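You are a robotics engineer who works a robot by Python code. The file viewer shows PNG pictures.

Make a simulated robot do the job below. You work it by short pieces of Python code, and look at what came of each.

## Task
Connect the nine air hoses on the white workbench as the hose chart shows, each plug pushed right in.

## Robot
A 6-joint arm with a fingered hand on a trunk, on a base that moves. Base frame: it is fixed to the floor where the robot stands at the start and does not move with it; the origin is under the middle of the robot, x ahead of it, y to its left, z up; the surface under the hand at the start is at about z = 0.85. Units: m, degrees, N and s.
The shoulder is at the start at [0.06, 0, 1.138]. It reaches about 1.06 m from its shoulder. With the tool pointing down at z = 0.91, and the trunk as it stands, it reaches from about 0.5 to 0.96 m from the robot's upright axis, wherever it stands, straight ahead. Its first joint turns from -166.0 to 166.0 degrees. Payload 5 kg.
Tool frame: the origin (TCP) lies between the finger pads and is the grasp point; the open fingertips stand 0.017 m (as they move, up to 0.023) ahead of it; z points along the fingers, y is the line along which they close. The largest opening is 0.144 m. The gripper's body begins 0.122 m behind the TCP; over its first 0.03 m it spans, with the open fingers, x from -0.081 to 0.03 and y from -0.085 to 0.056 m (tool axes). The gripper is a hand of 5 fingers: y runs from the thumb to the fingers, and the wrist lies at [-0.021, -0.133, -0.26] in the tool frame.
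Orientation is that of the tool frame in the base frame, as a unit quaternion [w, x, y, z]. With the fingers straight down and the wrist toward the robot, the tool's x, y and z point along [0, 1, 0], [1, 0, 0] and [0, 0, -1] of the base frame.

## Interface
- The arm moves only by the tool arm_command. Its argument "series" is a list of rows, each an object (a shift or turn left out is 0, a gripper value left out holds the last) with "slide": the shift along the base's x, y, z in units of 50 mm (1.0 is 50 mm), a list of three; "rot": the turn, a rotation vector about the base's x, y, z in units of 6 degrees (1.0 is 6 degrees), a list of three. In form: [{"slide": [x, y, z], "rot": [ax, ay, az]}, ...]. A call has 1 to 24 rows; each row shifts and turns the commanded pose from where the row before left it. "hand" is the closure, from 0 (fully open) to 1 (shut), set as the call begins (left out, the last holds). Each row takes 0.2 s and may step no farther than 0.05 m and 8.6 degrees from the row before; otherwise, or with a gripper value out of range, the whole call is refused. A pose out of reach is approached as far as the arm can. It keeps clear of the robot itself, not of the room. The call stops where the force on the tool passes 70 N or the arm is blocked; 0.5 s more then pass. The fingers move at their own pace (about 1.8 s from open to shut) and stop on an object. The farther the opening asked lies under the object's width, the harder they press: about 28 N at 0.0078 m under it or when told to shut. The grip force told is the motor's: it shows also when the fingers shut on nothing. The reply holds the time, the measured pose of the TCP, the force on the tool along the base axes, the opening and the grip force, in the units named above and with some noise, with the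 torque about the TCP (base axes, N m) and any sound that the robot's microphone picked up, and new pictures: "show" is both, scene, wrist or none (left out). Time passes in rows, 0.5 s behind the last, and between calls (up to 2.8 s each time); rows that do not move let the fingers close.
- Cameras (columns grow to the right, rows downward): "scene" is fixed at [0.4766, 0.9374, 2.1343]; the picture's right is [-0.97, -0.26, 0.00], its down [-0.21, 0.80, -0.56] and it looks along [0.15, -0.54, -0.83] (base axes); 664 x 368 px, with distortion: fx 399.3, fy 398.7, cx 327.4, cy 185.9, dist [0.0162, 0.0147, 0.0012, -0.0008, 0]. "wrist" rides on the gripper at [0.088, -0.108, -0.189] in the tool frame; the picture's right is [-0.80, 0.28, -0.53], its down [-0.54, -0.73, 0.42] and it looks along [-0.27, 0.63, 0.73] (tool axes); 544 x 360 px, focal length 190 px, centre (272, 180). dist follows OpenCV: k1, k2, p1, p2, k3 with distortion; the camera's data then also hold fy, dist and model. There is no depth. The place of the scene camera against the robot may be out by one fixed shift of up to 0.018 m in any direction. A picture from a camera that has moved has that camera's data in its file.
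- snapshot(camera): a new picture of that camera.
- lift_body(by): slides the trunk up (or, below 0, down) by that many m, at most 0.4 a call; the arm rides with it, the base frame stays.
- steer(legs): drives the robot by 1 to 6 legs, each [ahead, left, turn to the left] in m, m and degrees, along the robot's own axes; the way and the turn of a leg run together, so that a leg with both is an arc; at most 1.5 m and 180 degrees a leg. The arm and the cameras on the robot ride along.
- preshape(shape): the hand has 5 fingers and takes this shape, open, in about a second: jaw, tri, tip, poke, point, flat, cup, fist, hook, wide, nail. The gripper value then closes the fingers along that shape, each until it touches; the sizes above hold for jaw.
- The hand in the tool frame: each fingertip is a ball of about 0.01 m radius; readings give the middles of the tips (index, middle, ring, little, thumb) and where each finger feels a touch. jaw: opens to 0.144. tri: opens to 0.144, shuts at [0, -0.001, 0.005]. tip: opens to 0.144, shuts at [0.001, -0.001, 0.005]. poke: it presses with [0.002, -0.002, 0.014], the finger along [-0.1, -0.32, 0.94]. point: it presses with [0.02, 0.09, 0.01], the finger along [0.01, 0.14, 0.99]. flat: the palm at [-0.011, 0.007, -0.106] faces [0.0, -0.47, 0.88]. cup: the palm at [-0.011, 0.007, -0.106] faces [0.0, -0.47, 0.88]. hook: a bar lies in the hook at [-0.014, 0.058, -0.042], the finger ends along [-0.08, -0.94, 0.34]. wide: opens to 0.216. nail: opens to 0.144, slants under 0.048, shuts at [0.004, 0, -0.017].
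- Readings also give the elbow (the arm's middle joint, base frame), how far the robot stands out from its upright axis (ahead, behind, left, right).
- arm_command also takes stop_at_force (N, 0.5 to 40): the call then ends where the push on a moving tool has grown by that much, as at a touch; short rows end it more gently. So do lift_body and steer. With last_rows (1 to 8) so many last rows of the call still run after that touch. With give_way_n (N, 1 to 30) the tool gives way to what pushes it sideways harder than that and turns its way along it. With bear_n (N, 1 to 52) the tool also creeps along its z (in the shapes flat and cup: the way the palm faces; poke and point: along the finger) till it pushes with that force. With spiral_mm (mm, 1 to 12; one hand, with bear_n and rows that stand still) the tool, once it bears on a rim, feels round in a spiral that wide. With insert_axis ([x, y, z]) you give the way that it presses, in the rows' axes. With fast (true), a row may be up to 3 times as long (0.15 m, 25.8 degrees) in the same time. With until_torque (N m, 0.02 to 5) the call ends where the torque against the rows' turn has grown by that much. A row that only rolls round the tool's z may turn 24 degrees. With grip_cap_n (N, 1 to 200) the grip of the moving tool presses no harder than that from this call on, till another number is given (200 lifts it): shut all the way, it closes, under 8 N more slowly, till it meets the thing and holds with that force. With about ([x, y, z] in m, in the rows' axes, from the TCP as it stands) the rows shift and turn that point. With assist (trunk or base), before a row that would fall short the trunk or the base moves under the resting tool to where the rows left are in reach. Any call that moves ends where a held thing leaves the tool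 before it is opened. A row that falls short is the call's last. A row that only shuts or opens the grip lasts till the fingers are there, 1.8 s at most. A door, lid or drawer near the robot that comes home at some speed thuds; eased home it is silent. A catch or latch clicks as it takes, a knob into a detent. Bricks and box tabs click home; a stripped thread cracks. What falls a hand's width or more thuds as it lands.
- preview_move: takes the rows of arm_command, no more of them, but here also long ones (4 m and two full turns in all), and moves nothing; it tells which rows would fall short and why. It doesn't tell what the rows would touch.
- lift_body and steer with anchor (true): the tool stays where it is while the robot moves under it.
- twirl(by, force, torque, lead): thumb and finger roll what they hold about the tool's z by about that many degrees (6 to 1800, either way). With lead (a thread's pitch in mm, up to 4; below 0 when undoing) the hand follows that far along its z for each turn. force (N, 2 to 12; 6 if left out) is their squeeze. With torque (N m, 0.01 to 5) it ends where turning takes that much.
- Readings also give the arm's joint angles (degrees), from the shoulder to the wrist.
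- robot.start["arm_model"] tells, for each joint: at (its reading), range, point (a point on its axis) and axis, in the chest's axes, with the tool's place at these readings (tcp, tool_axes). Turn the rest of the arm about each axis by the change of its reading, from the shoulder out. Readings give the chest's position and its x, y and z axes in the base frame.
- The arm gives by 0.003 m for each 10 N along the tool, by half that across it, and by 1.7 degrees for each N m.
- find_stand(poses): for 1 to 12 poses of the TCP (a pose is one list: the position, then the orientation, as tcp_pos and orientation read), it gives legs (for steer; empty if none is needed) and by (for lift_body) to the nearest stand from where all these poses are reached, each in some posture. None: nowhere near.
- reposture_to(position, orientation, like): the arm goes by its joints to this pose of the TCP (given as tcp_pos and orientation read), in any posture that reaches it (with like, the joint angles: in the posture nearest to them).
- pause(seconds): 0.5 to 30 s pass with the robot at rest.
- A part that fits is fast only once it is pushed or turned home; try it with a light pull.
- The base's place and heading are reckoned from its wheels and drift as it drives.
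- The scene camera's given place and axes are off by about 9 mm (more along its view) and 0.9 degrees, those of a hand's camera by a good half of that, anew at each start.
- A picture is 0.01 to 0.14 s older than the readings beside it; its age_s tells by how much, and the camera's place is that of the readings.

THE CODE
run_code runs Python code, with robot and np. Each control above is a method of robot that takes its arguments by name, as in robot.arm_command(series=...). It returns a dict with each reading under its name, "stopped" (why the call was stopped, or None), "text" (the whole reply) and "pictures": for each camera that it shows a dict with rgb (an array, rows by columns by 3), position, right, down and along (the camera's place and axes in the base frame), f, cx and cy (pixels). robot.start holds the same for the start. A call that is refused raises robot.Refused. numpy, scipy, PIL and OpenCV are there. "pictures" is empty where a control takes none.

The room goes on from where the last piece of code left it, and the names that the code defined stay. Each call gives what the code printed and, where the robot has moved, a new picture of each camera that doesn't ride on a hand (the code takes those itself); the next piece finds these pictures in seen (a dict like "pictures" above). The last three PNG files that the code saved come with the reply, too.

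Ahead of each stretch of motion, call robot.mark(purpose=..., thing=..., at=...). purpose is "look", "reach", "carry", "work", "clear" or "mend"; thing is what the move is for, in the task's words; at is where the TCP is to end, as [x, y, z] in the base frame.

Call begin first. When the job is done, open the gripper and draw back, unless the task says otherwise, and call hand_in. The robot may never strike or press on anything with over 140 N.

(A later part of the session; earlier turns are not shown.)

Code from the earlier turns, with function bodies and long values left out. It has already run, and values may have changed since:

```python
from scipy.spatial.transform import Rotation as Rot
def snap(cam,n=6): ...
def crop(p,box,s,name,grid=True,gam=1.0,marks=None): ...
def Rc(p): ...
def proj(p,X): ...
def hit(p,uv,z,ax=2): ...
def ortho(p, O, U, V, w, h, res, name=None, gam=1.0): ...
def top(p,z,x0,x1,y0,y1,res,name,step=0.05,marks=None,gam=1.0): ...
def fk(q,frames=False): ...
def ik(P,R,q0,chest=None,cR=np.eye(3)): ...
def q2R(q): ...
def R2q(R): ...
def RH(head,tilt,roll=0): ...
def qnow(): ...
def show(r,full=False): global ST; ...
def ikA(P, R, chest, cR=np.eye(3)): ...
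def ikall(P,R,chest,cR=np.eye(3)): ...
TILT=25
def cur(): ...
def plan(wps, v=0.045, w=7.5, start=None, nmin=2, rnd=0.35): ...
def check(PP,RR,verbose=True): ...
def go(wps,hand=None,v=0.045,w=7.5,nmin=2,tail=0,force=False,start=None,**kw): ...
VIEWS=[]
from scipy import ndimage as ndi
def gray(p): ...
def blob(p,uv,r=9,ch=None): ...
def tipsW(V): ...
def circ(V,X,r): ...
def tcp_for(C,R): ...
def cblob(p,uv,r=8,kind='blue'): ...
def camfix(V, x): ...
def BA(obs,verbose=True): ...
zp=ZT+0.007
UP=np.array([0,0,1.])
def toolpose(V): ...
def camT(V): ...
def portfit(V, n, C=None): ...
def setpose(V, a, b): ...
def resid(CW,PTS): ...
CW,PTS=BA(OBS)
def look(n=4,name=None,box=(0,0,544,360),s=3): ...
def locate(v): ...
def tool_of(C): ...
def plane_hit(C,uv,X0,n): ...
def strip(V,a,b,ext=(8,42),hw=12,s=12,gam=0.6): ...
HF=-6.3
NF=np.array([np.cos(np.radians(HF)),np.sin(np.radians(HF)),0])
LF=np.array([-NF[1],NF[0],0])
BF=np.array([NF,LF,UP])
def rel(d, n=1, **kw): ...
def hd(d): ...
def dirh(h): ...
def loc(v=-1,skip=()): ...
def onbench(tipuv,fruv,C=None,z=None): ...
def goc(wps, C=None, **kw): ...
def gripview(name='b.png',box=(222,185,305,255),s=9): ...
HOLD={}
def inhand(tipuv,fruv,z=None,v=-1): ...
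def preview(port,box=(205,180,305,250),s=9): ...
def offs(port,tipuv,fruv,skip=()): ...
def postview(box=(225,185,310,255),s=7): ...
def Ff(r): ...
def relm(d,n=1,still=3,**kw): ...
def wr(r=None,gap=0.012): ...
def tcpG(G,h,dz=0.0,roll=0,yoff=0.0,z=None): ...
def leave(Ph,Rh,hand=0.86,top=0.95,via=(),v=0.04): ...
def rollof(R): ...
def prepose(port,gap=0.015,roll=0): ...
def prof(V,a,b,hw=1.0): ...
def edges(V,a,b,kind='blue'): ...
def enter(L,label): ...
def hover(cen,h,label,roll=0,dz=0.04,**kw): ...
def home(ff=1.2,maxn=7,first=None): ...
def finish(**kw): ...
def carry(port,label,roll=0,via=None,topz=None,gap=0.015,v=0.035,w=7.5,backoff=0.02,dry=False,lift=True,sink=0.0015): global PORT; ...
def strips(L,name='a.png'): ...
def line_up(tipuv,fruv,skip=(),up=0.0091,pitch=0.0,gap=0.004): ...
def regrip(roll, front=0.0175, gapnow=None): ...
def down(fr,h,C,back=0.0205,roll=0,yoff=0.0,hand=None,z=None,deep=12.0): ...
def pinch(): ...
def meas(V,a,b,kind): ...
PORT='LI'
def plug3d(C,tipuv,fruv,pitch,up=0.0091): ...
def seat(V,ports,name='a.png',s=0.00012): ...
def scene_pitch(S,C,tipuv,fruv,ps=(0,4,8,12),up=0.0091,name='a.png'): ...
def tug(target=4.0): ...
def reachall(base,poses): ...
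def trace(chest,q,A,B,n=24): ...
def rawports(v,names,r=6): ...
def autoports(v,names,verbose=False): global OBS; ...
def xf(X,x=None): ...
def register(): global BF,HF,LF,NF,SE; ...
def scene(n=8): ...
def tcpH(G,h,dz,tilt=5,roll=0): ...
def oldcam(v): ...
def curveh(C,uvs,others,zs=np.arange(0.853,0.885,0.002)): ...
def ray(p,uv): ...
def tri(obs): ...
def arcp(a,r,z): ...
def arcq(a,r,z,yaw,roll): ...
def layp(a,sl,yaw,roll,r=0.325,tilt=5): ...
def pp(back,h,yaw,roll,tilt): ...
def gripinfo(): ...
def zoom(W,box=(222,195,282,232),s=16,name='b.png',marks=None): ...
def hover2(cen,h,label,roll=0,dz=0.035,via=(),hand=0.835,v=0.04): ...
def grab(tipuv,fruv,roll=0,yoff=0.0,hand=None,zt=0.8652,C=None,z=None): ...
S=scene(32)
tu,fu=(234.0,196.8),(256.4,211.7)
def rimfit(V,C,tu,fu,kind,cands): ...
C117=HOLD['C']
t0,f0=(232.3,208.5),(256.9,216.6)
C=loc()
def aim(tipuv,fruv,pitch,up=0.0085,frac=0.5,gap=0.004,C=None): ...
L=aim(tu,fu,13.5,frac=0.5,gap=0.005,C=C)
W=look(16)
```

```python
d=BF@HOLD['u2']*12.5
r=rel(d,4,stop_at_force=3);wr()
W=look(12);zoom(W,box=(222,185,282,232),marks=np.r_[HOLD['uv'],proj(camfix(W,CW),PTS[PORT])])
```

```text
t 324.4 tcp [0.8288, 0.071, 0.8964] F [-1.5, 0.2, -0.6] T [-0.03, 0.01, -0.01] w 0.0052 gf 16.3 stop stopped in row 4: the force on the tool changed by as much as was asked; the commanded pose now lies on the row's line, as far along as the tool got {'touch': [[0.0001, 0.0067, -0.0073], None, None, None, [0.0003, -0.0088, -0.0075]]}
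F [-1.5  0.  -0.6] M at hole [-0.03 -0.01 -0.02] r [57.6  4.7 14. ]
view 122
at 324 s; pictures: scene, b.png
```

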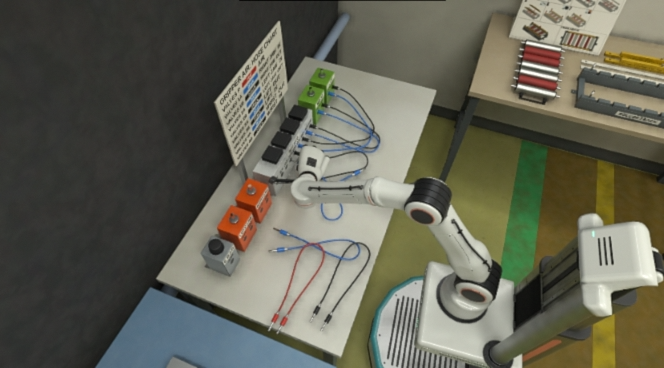

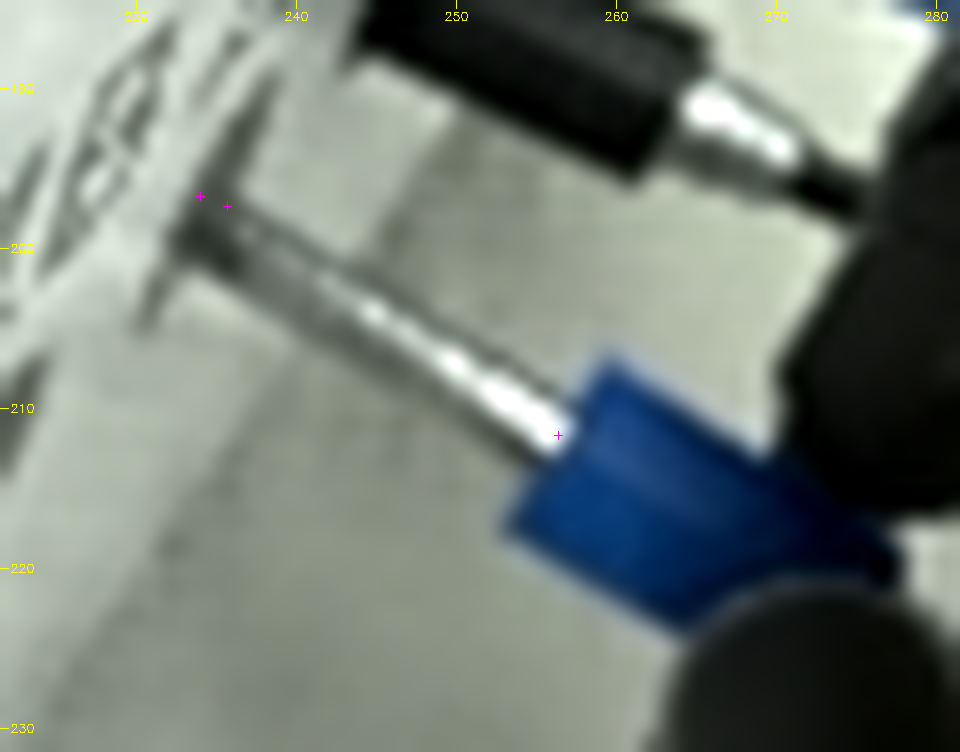

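```python
W2=look(32);W1=VIEWS[121]
def cl(V,A,B,ts,half=4.5):
    # centre line offsets of the stem's two edges
    A=np.array(A);B=np.array(B);u=(B-A)/np.linalg.norm(B-A);w=np.array([-u[1],u[0]]);g=V['rgb'].mean(2);k=np.linspace(-half,half,91);out=[]
    for t in ts:
        X=A+t*u+k[:,None]*w;v=np.mean([ndi.map_coordinates(g,[X[:,1]+s*u[1],X[:,0]+s*u[0]],order=3) for s in(-1,-.5,0,.5,1)],0);d=np.gradient(v)
        out.append((k[np.argmin(np.where(k<-1.2,d,0))],k[np.argmax(np.where(k>1.2,d,0))]))
    return np.round(out,2).tolist()
print(cl(W1,tu,fu,(4,7,10,20,23)));print(cl(W2,tu,fu,(4,7,10,20,23)))
print(meas(W1,tu,fu,'blue'),meas(W2,tu,fu,'blue'))
C=loc(skip=('2A',));pc=proj(C,PTS['2A'])[0];print('port px',pc,'per mm left/up/ahead',[np.round(proj(C,PTS['2A']+0.001*v)[0]-pc,2) for v in(LF,UP,NF)])
g=W2['rgb'].mean(2)
for yy in (190,191,192,193,194,202,203,204):
    xs=np.linspace(226,242,161);v=ndi.map_coordinates(g,[np.full(161,yy),xs],order=3);x0=pc[0]-(yy-pc[1])*0.49
    d=np.clip(np.median(v[abs(xs-x0)<5])-v,0,None)*(abs(xs-x0)<2.8);print(yy,round((d*xs).sum()/d.sum()-x0,2),end='; ')
for p in (8,11,13.5,16,19,22):
    tip,fr=plug3d(C,(234.1,197.2),(256.5,211.8),p,0.0085);print('\n',p,np.round(BF@(tip-PTS['2A'])*1000,1),end='')
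zoom(W2,box=(224,186,250,210),s=36,marks=[pc,tu])
```

```text
view 123
[[-2.6, 2.9], [-2.7, 2.9], [-3.1, 3.0], [-3.1, 2.8], [-3.1, 2.6]]
[[-1.5, 3.9], [-1.7, 3.9], [-2.0, 3.8], [-2.4, 3.0], [-2.5, 3.1]]
(np.float64(-0.10000000000002096), np.float64(26.949999999999882), np.float64(59.29999999999977), np.float64(40.70609005868086)) (np.float64(-0.8000000000000185), np.float64(26.949999999999882), np.float64(59.99999999999977), np.float64(43.73163636633734))
loc [ 0.92  0.64 -0.63  0.02 -0.04  0.03] n 3 rms 0.74
port px [234.8596 196.6617] per mm left/up/ahead [array([-0.35,  0.43]), array([ 0.25, -0.68]), array([-0.8 , -0.39])]
190 0.13; 191 0.05; 192 -0.06; 193 -0.03; 194 -0.06; 202 0.01; 203 -0.39; 204 -0.46; 
 8 [ 1.3 -3.4 -3.7]
 11 [ 0.8 -0.9 -1.8]
 13.5 [ 0.4  1.1 -0.3]
 16 [-0.1  3.2  1.3]
 19 [-0.6  5.7  3.1]
 22 [-1.1  8.2  5. ]
at 324 s; pictures: b.png
```

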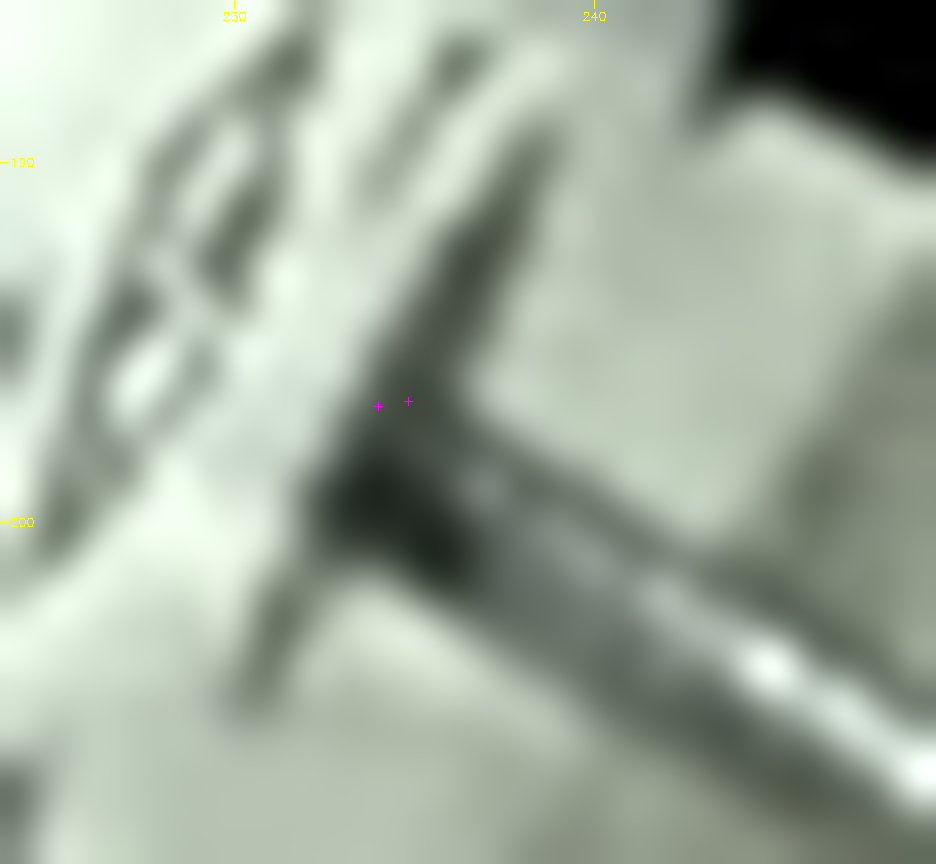

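```python
rel([0.0,-2.6,0.6],1);wr()
r=rel([8,0,1.5],4,stop_at_force=3.5);wr()
W=look(12);zoom(W,box=(222,185,282,232),marks=np.r_[HOLD['uv'],proj(camfix(W,CW),PTS[PORT])])
```

```text
t 324.8 tcp [0.83, 0.0699, 0.8965] F [1.1, 0.3, -0.1] T [-0.02, -0.05, -0.02] w 0.0053 gf 13.2 stop None {'touch': [[-0.0009, 0.0053, -0.007], None, None, None, [-0.0001, -0.0096, -0.0069]]}
F [ 1.1  0.4 -0.1] M at hole [-0.01 -0.07 -0.04] r [56.3  5.6 13.9]
t 326.3 tcp [0.8349, 0.0676, 0.899] F [-2.2, 0.6, -1.1] T [0.02, -0.02, -0.03] w 0.0053 gf 14.8 stop None {'touch': [[-0.0016, 0.0047, -0.0068], None, None, None, [-0.0002, -0.0092, -0.0068]]}
F [-2.3  0.4 -1.1] M at hole [ 0.03 -0.05 -0.07] r [51.1  7.4 11.4]
view 124
at 327 s; pictures: scene, b.png
```

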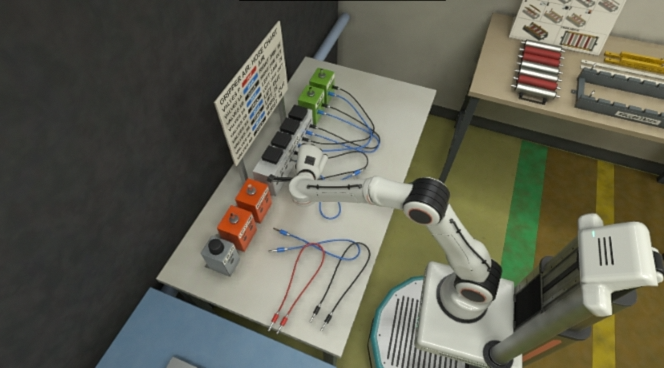

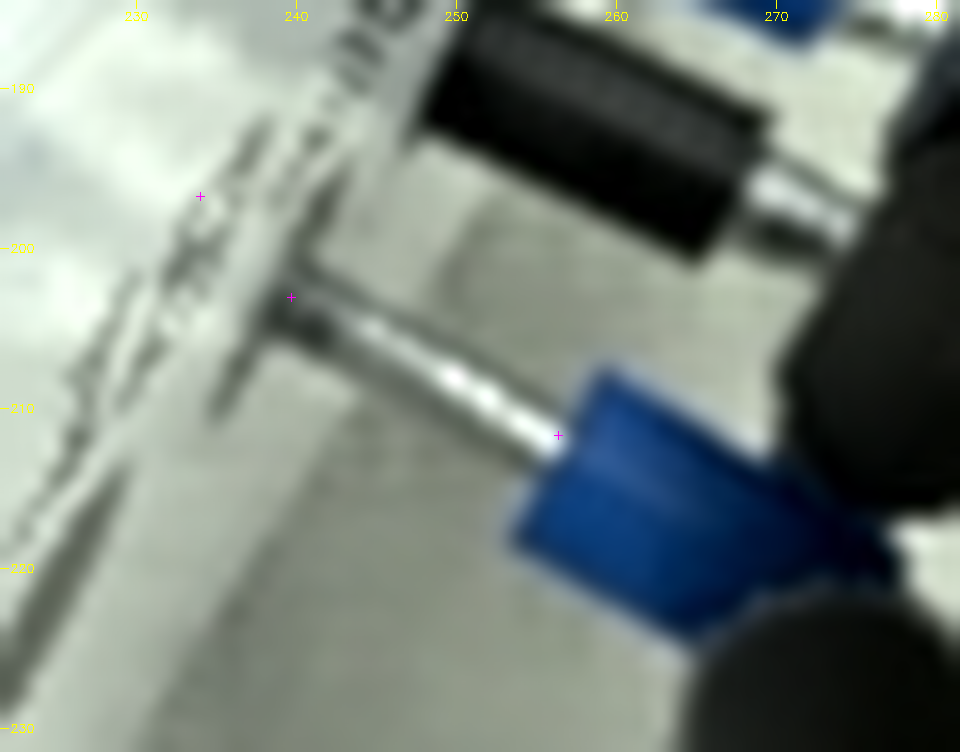

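```python
C=loc();P,R=tool_of(C);print(BF@(PTS[PORT]-P)*1000)
Rn=RH(HF+1,23,-24);Pn=PTS[PORT]-BF.T@np.array([0.0445,0.0055,0.0078])
goc([(Pn,Rn)],C,v=0.003,w=3);wr();gripinfo()
W=postview(s=8)
```

```text
loc [ 0.87  0.69 -0.85 -0.02  0.03  0.07] n 4 rms 1.02
[43.3323  6.3098 11.6045]
ik ok True rows 3 end [ 10.  30.  95. -99.  66. 122.] maxstep 5.0
t 328.0 tcp [0.8355, 0.0678, 0.9029] F [-0.1, 0.4, -1.5] T [-0.01, 0.0, 0.02] w 0.0053 gf 12.6 stop None {'touch': [[-0.0004, 0.0051, -0.007], None, None, None, [-0.0013, -0.0092, -0.0075]]}
F [-0.1  0.4 -1.5] M at hole [ 0.   -0.08 -0.  ] r [50.6  7.1  7.5]
grip: d 29.2 tipz [0.9227 0.9116] gf 12.6
view 125
at 330 s; pictures: scene, b.png
```

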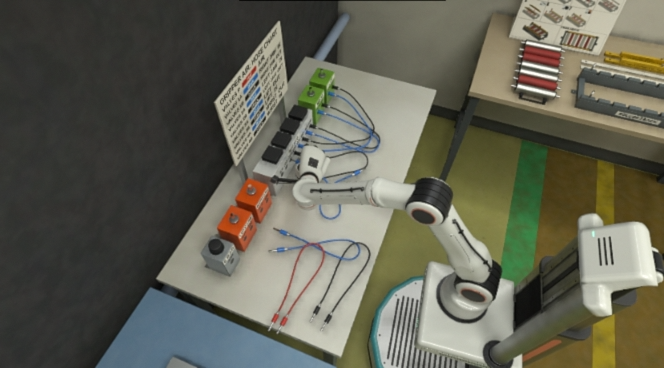

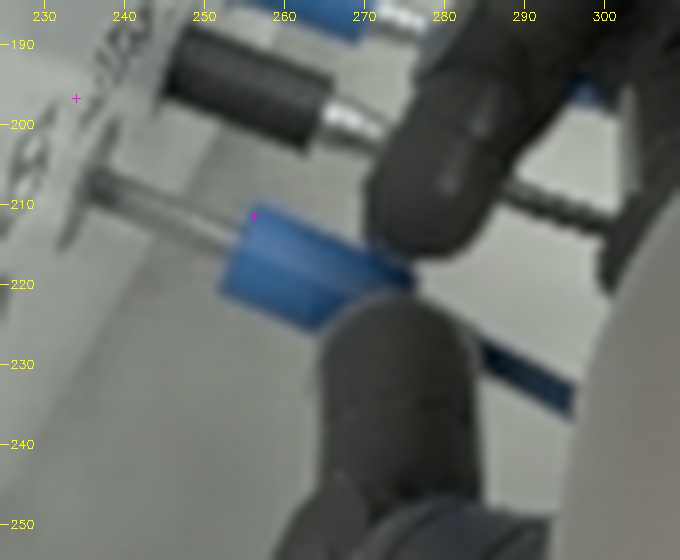

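```python
r=rel([6,1.0,0.3],3,stop_at_force=5);wr()
print(finish());gripinfo()
```

```text
t 330.9 tcp [0.8372, 0.0686, 0.902] F [-4.1, 0.4, 0.6] T [-0.01, -0.02, -0.03] w 0.0052 gf 20.7 stop stopped in row 3: the force on the tool changed by as much as was asked; the commanded pose now lies on the row's line, as far along as the tool got {'touch': [[0.0023, 0.0048, -0.0062], None, None, None, [0.0002, -0.0089, -0.0084]]}
F [-4.1 -0.   0.6] M at hole [-0.01  0.04 -0.05] r [49.   6.2  8.4]
F [-4.1 -0.   0.6] M at hole [-0.01  0.04 -0.05] r [49.   6.2  8.4]
t 332.2 tcp [0.8399, 0.0697, 0.9026] F [-10.7, 0.6, 2.4] T [-0.01, -0.08, 0.11] w 0.0052 gf 28.7 stop None {'touch': [[-0.0004, 0.0047, -0.0069], None, None, None, [-0.0008, -0.0087, -0.0067]]}
   step 5.0 0.7 0.6 adv 2.6
F [-10.7  -0.5   2.4] M at hole [-0.02  0.11  0.08] r [46.4  4.8  7.8]
t 333.4 tcp [0.8461, 0.0675, 0.9032] F [-9.1, 0.5, -0.3] T [0.01, -0.02, 0.03] w 0.0047 gf 27.8 stop None {'touch': [[-0.001, 0.0047, -0.0074], None, None, None, [-0.0016, -0.0106, -0.0072]]}
   step 6.3 -1.1 1.5 adv 6.4
F [-9.1 -0.5 -0.3] M at hole [ 0.01  0.03 -0.01] r [40.   6.3  7.2]
t 334.6 tcp [0.8515, 0.0665, 0.9045] F [-10.8, 1.4, 0.0] T [0.01, -0.05, 0.04] w 0.0051 gf 28.0 stop None {'touch': [[-0.0005, 0.0053, -0.0066], None, None, None, [-0.0011, -0.0097, -0.0077]]}
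   step 7.2 0.1 0.5 adv 5.5
F [-10.9   0.2   0. ] M at hole [ 0.02  0.02 -0.04] r [34.5  6.7  5.9]
t 335.6 tcp [0.8578, 0.0666, 0.9045] F [-12.6, 2.2, -1.0] T [-0.01, -0.06, 0.1] w 0.005 gf 28.0 stop None {'touch': [[-0.0003, 0.0051, -0.0062], None, None, None, [-0.0016, -0.0089, -0.0076]], 'heard': 'snap'}
   step 6.2 0.6 0.2 adv 6.3
F [-12.8   0.8  -1. ] M at hole [ 0.01 -0.01  0.  ] r [28.3  6.   5.9]
t 337.1 tcp [0.8553, 0.0687, 0.9044] F [-0.5, -2.0, 0.0] T [0.01, 0.0, 0.04] w 0.0044 gf 14.1 stop None {'touch': [[0.0017, 0.0059, -0.0068], None, None, None, [0.0017, -0.0086, -0.007]]}
pull [-0.3 -2.   0. ]
t 337.8 tcp [0.8545, 0.0677, 0.9047] F [2.4, -2.7, -1.2] T [-0.01, -0.04, -0.01] w 0.0045 gf 26.5 stop None {'touch': [[0.003, 0.0058, -0.0073], None, None, None, [0.0021, -0.0089, -0.0068]]}
pull [ 2.7 -2.4 -1.2]
view 126
True
grip: d 28.1 tipz [0.9241 0.9157] gf 26.5
at 338 s; pictures: scene, b.png
```

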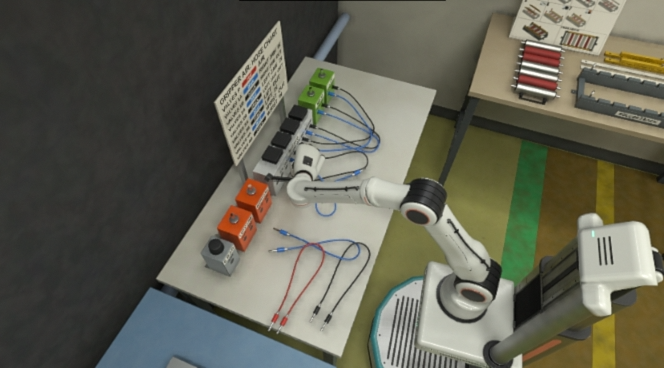

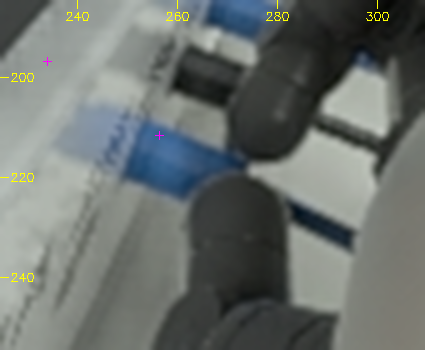

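```python
W=hover([0.80,0.417],20,'blue plug for RIGHT JAW IN',roll=8,hand=0.86,via=[(np.array([0.80,0.12,0.955]),RH(-3,25,-16)),(np.array([0.785,0.33,0.95]),RH(14,25,3))],v=0.045)
S=scene(16);top(S,zp,0.42,0.95,-0.1,0.70,0.0007,'a.png')
```

```text
ik ok True rows 11 end [ -9.  11. 111. -54.  44. 107.] maxstep 9.2
t 341.6 tcp [0.7972, 0.4205, 0.8906] F [0.2, -0.3, 0.2] T [-0.03, 0.01, 0.0] w 0.0209 gf 0.1 stop None {}
view 127
at 342 s; pictures: scene, b.png, a.png
```

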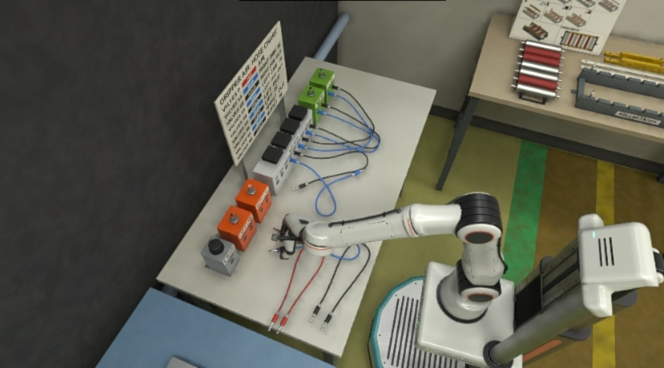

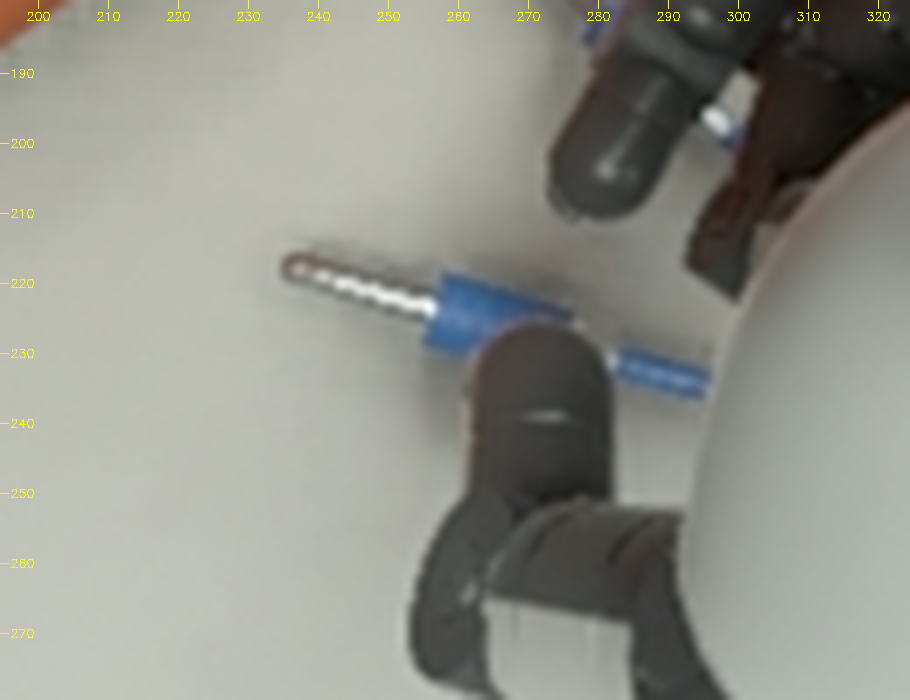

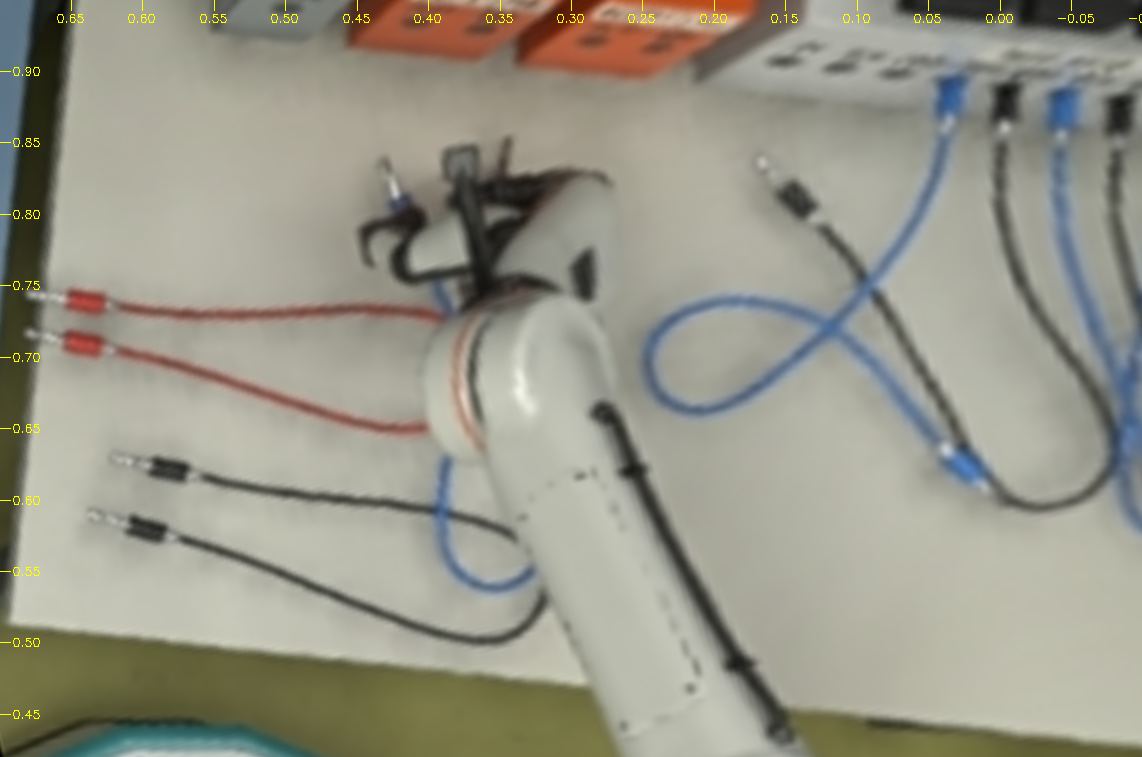

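```python
W=grab((234.9,217.0),(256.3,223.6),roll=7,hand=0.84,yoff=0.001)
```

```text
loc [ 1.07  0.31  0.55  0.02 -0.13 -0.04] n 8 rms 0.69
tip [0.8407 0.4337 0.859 ] front [0.8132 0.4222 0.859 ] len 29.9 heading 22.5
ik ok True rows 3 end [ -8.  12. 113. -58.  39. 111.] maxstep 3.0
t 342.7 tcp [0.8006, 0.4157, 0.8604] F [0.1, -0.4, -0.4] T [0.0, 0.01, 0.0] w 0.0226 gf 0.0 stop None {}
err [-2.6574  0.3888  0.306 ]
t 343.9 tcp [0.799, 0.4162, 0.8487] F [0.4, -0.5, -0.1] T [-0.04, 0.02, 0.0] w 0.0226 gf 0.2 stop None {}
tips z [0.8626 0.8687]
t 346.3 tcp [0.7993, 0.4147, 0.8478] F [0.0, 1.0, 2.5] T [0.02, -0.01, 0.0] w 0.0048 gf 14.0 stop None {'mean force': [-0.11, -0.08, 0.64], 'touch': [[0.0022, 0.0053, -0.01], None, None, None, [0.0022, -0.0089, -0.0116]]}
[0.0056, 0.012, -0.0148] [0.0033, -0.016, -0.0179]
grip: d 28.3 tipz [0.862  0.8673] gf 14.0
view 128
at 346 s; pictures: scene, b.png
```

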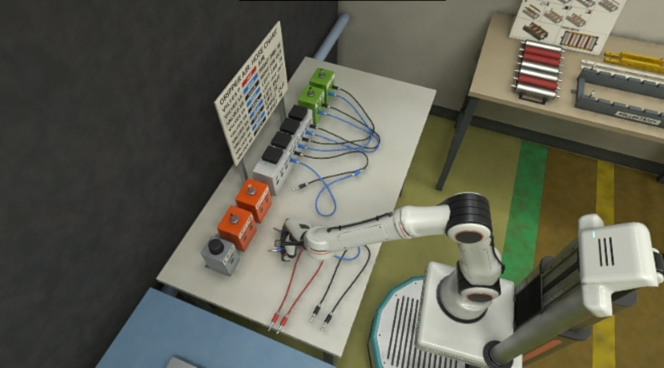

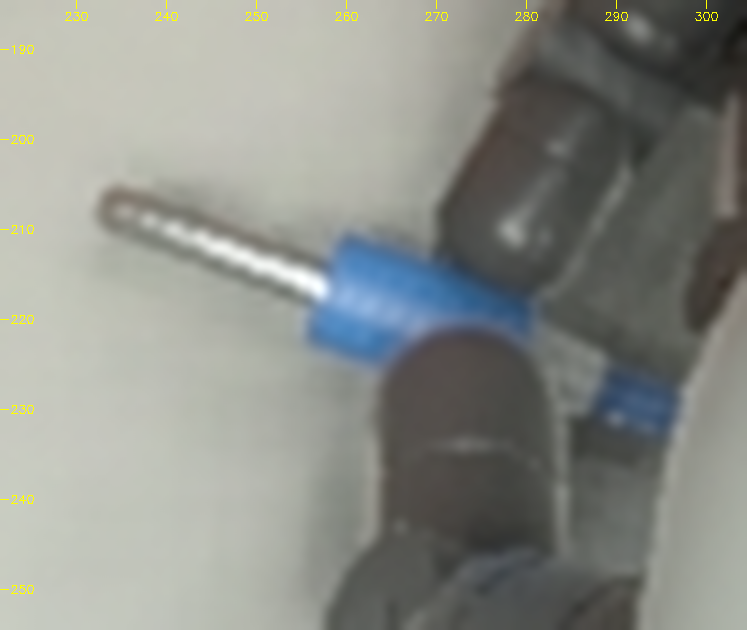

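```python
inhand((232.3,207.2),(257.6,216.5))
P,R=cur()
robot.mark(purpose='carry',thing='blue plug to RIGHT JAW IN',at=[0.885,0.272,0.90])
r=go([(P+[0.001,-0.01,0.003],RH(20,TILT,8)),(np.array([0.807,0.345,0.8515]),RH(4,TILT,9)),(np.array([0.805,0.272,0.8515]),RH(-10,TILT,8))],v=0.022);gripinfo()
W=look(6);crop(W,(150,120,400,330),4,'b.png',gam=0.7)
S=scene(16);top(S,zp,0.42,0.95,-0.1,0.70,0.0007,'a.png')
```

```text
loc [ 1.14  0.37  0.19  0.01 -0.15 -0.07] n 8 rms 0.73
tipT [ 0.0479 -0.0031  0.0101] frT [ 0.0201 -0.0035 -0.0028] len 30.7 head 21.7
ik ok True rows 8 end [  0.  20. 104. -61.  57. 124.] maxstep 3.8
t 348.2 tcp [0.8042, 0.2697, 0.8506] F [0.6, -0.8, -0.2] T [0.01, 0.01, 0.01] w 0.0037 gf 12.6 stop None {'touch': [[0.0016, 0.0052, -0.0087], None, None, None, [0.0018, -0.0092, -0.0098]]}
grip: d 26.6 tipz [0.8648 0.8694] gf 12.6
view 129
at 348 s; pictures: scene, b.png, a.png
```

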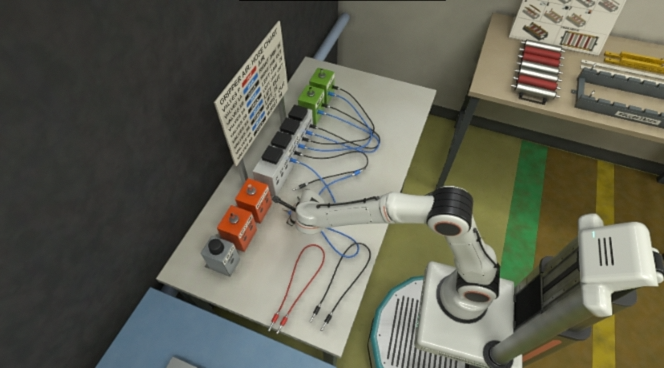

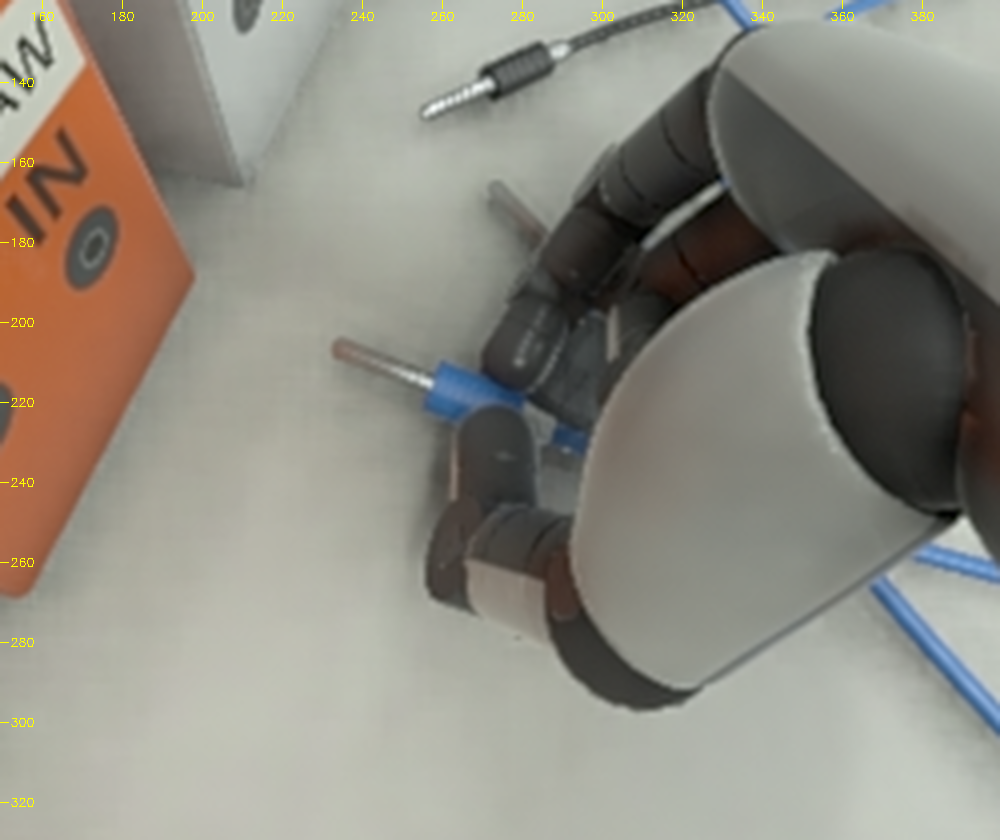

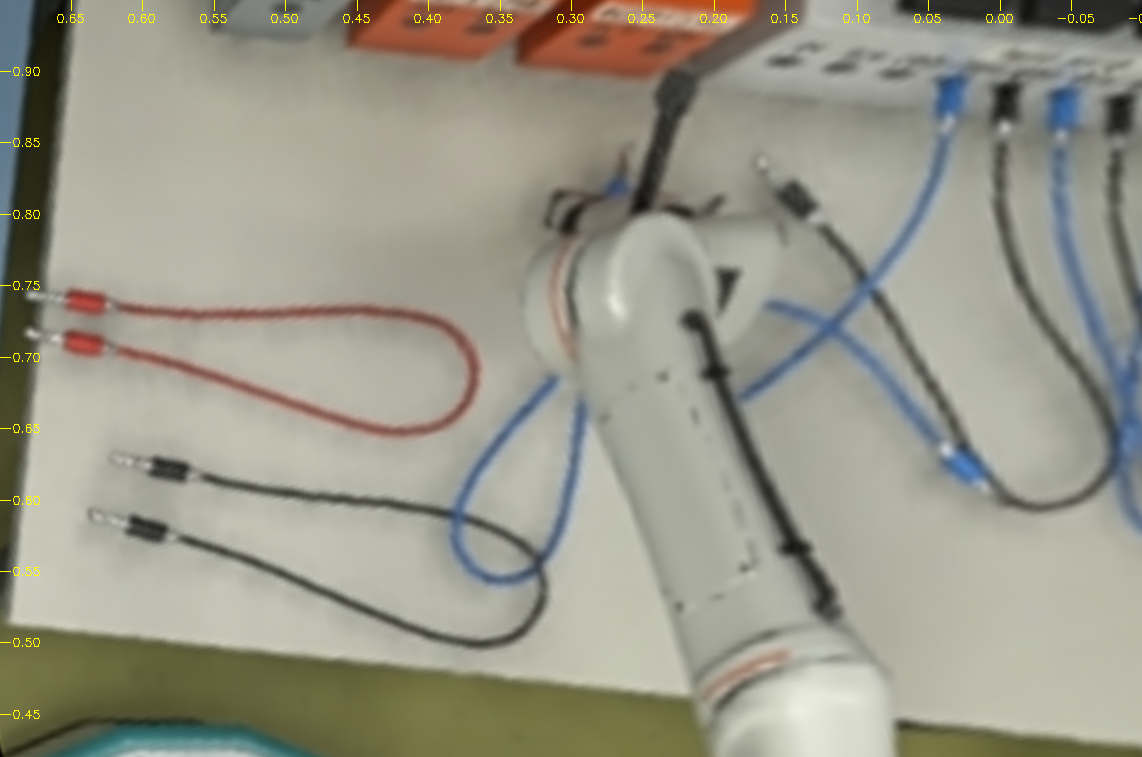

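```python
HOLD['C']=loc()
W=carry('RJI','blue plug to RIGHT JAW IN',roll=0,v=0.025,w=6,sink=0.002,backoff=0.014);gripinfo()
W=look(16);zoom(W)
S=scene(16);top(S,zp,0.42,0.95,-0.1,0.70,0.0007,'a.png')
```

```text
loc [ 0.89  0.78 -0.52  0.02 -0.06 -0.01] n 5 rms 0.64
ik ok True rows 5 end [ -2.  22.  96. -69.  65. 116.] maxstep 4.5
t 349.9 tcp [0.839, 0.2715, 0.9041] F [-0.4, 0.4, 0.3] T [0.0, -0.04, -0.01] w 0.0032 gf 12.8 stop None {'touch': [[0.0016, 0.0053, -0.0093], None, None, None, [-0.0012, -0.008, -0.0089]]}
[0.0054, 0.0114, -0.0155] [0.0009, -0.016, -0.017]
view 130
grip: d 27.8 tipz [0.9204 0.92  ] gf 12.8
view 131
at 351 s; pictures: scene, b.png, a.png
```

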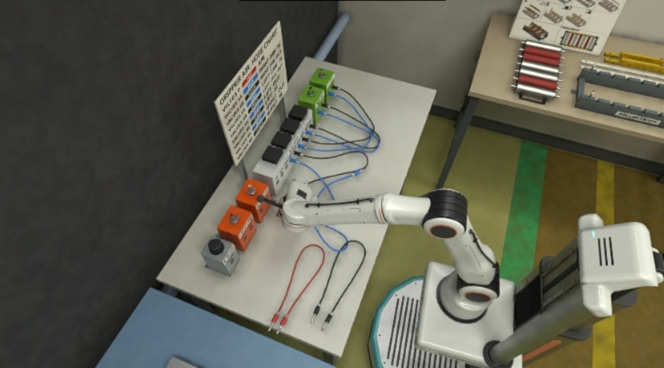

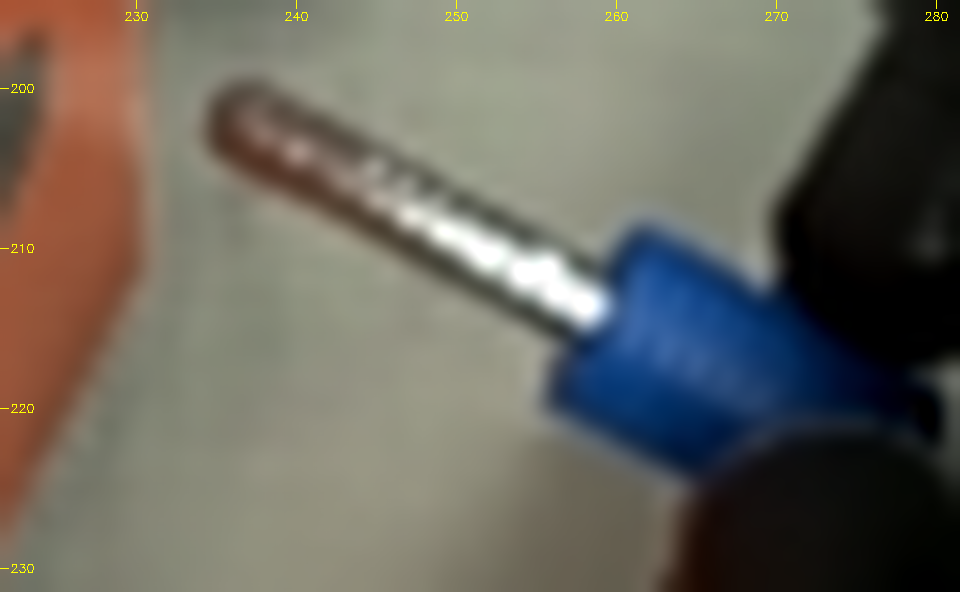

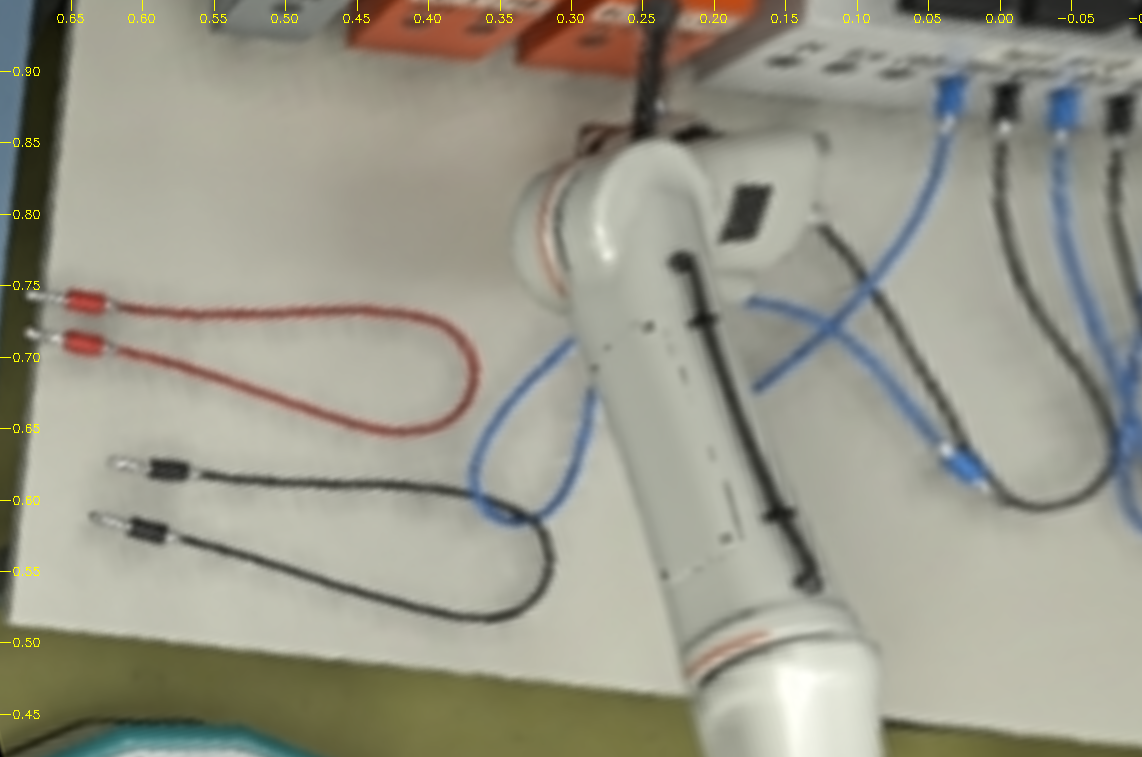

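```python
def pitchscan(tu,fu,kind,ps=(0,5,10,15,20,25),up=0.0085,W=None):
    W=W or look(32);C=loc()
    for p in ps:
        tip,fr=plug3d(C,tu,fu,p,up);u=(tip-fr);P,R=tool_of(C)
        print(p,'len %.1f'%(np.linalg.norm(u)*1000),'dir',np.round(BF@u/np.linalg.norm(u),3),'yaw in hand %.1f'%np.degrees(np.arcsin((R.T@u)[1]/np.linalg.norm(u))),'tip-port',np.round(BF@(tip-PTS[PORT])*1000,1))
    print(np.round(meas(W,tu,fu,kind),2))
    rimfit(W,C,tu,fu,kind,[(p,plug3d(C,tu,fu,p,up)) for p in ps]);return C
tu,fu=(234.6,201.0),(258.6,214.0)
C=pitchscan(tu,fu,'blue')
S=scene(32);scene_pitch(S,C,tu,fu,ps=(0,5,10,15,20,25),up=0.0085)
```

```text
view 132
loc [ 1.26  0.82 -0.65  0.08 -0.03  0.06] n 6 rms 0.98
0 len 32.5 dir [ 0.987 -0.16  -0.008] yaw in hand 9.9 tip-port [-12.6  -9.9   1.2]
5 len 31.5 dir [ 0.99  -0.116  0.079] yaw in hand 7.4 tip-port [-13.7  -7.4   5.6]
10 len 30.7 dir [ 0.984 -0.071  0.166] yaw in hand 4.8 tip-port [-14.8  -5.1   9.9]
15 len 30.3 dir [ 0.967 -0.025  0.252] yaw in hand 2.1 tip-port [-15.9  -2.8  14.2]
20 len 30.1 dir [0.942 0.022 0.336] yaw in hand -0.7 tip-port [-16.9  -0.4  18.4]
25 len 30.3 dir [0.907 0.068 0.416] yaw in hand -3.4 tip-port [-18.    2.   22.7]
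[ 0.1  27.45 60.3  33.76]
edge [-0.13  0.    0.25  0.56  0.71  0.59  0.39  0.28  0.26  0.24] fit [-0.0279  0.0286  0.5445]
0 [ 0.0148  0.003  -0.9995]
5 [ 0.0057  0.0038 -0.3918]
10 [-0.0034  0.0046  0.238 ]
15 [-0.0122  0.0053  0.8816]
20 [-0.0207  0.0061  1.5299]
25 [-0.0288  0.0069  2.1743]
0 [2.09 1.66 1.69 1.59 1.82 1.5  1.01]
5 [2.17 1.63 1.65 1.54 1.8  1.65 0.99]
10 [2.24 1.61 1.6  1.51 1.78 1.74 0.98]
15 [2.29 1.59 1.56 1.48 1.75 1.77 0.97]
20 [2.32 1.58 1.51 1.47 1.72 1.76 0.97]
25 [2.35 1.57 1.48 1.46 1.68 1.72 0.99]
at 351 s; pictures: a.png
```

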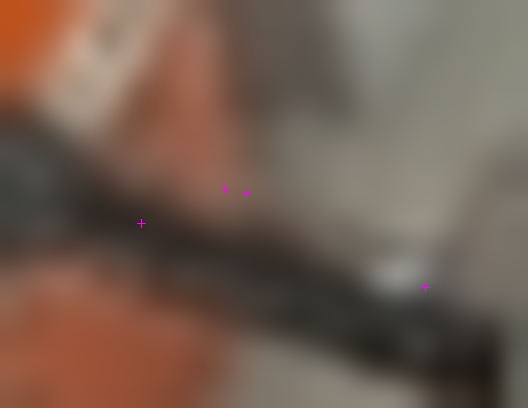

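```python
L=aim(tu,fu,14.5,frac=0.55,gap=0.005,C=C)
robot.mark(purpose='work',thing='blue plug into RIGHT JAW IN',at=[float(x) for x in L[0]+0.035*NF])
goc([(L[0],L[1])],C,v=0.02,w=5)
W=look(16);C2=loc();tip,fr=plug3d(C2,tu,fu,14.5,0.0085);print('tip-port',np.round(BF@(tip-PTS[PORT])*1000,1))
zoom(W,box=(215,185,282,232),s=14,marks=np.r_[HOLD['uv'],proj(C2,PTS[PORT])])
```

```text
tip-port [-16.1  -3.   13.7] dir [ 0.97  -0.029  0.243] -> [ 0.994 -0.013  0.11 ]
ik ok True rows 3 end [ -2.  27.  87. -65.  73. 101.] maxstep 7.2
t 351.9 tcp [0.8469, 0.2739, 0.895] F [-0.6, 0.2, 0.4] T [-0.01, 0.02, 0.0] w 0.0042 gf 12.6 stop None {'touch': [[0.002, 0.0047, -0.0101], None, None, None, [0.0006, -0.0097, -0.0099]]}
view 133
loc [ 0.07  2.1   0.94  0.09 -0.02  0.05] n 2 rms 1.63
tip-port [-5.3  2.1 -3.1]
at 352 s; pictures: scene, b.png
```

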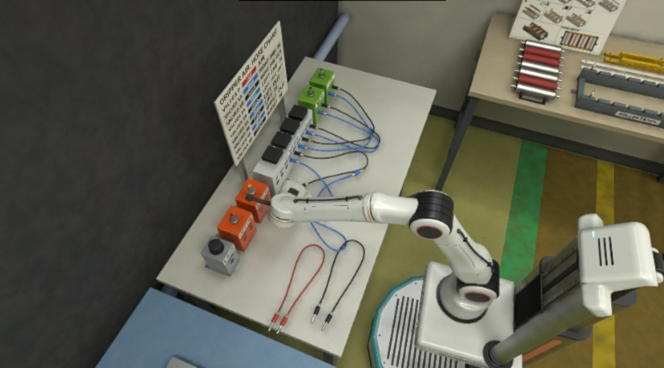

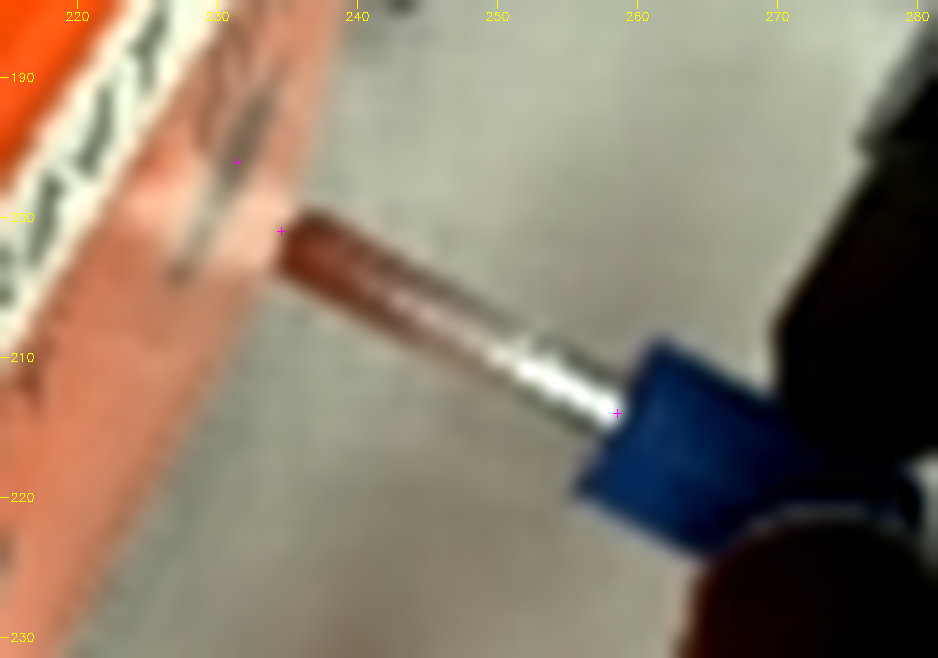

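```python
rel([1.0,-2.0,2.3],1)
r=rel(BF@HOLD['u2']*12,4,stop_at_force=3);wr()
W=look(12);zoom(W,box=(215,185,282,232),s=14,marks=np.r_[HOLD['uv'],proj(camfix(W,CW),PTS[PORT])])
```

```text
t 352.6 tcp [0.8501, 0.2715, 0.8972] F [0.0, -0.5, -0.2] T [-0.03, -0.03, -0.02] w 0.0041 gf 12.4 stop None {'touch': [[0.0021, 0.0048, -0.0096], None, None, None, [0.0005, -0.0086, -0.0102]]}
t 353.8 tcp [0.8594, 0.2713, 0.8976] F [-0.1, -0.3, -0.8] T [0.04, -0.03, 0.05] w 0.0041 gf 12.6 stop None {'touch': [[0.0017, 0.0051, -0.0097], None, None, None, [0.0013, -0.0096, -0.0098]]}
F [-0.1 -0.3 -0.8] M at hole [ 0.04 -0.06  0.06] r [48.5  1.8 12.8]
view 134
at 354 s; pictures: scene, b.png
```

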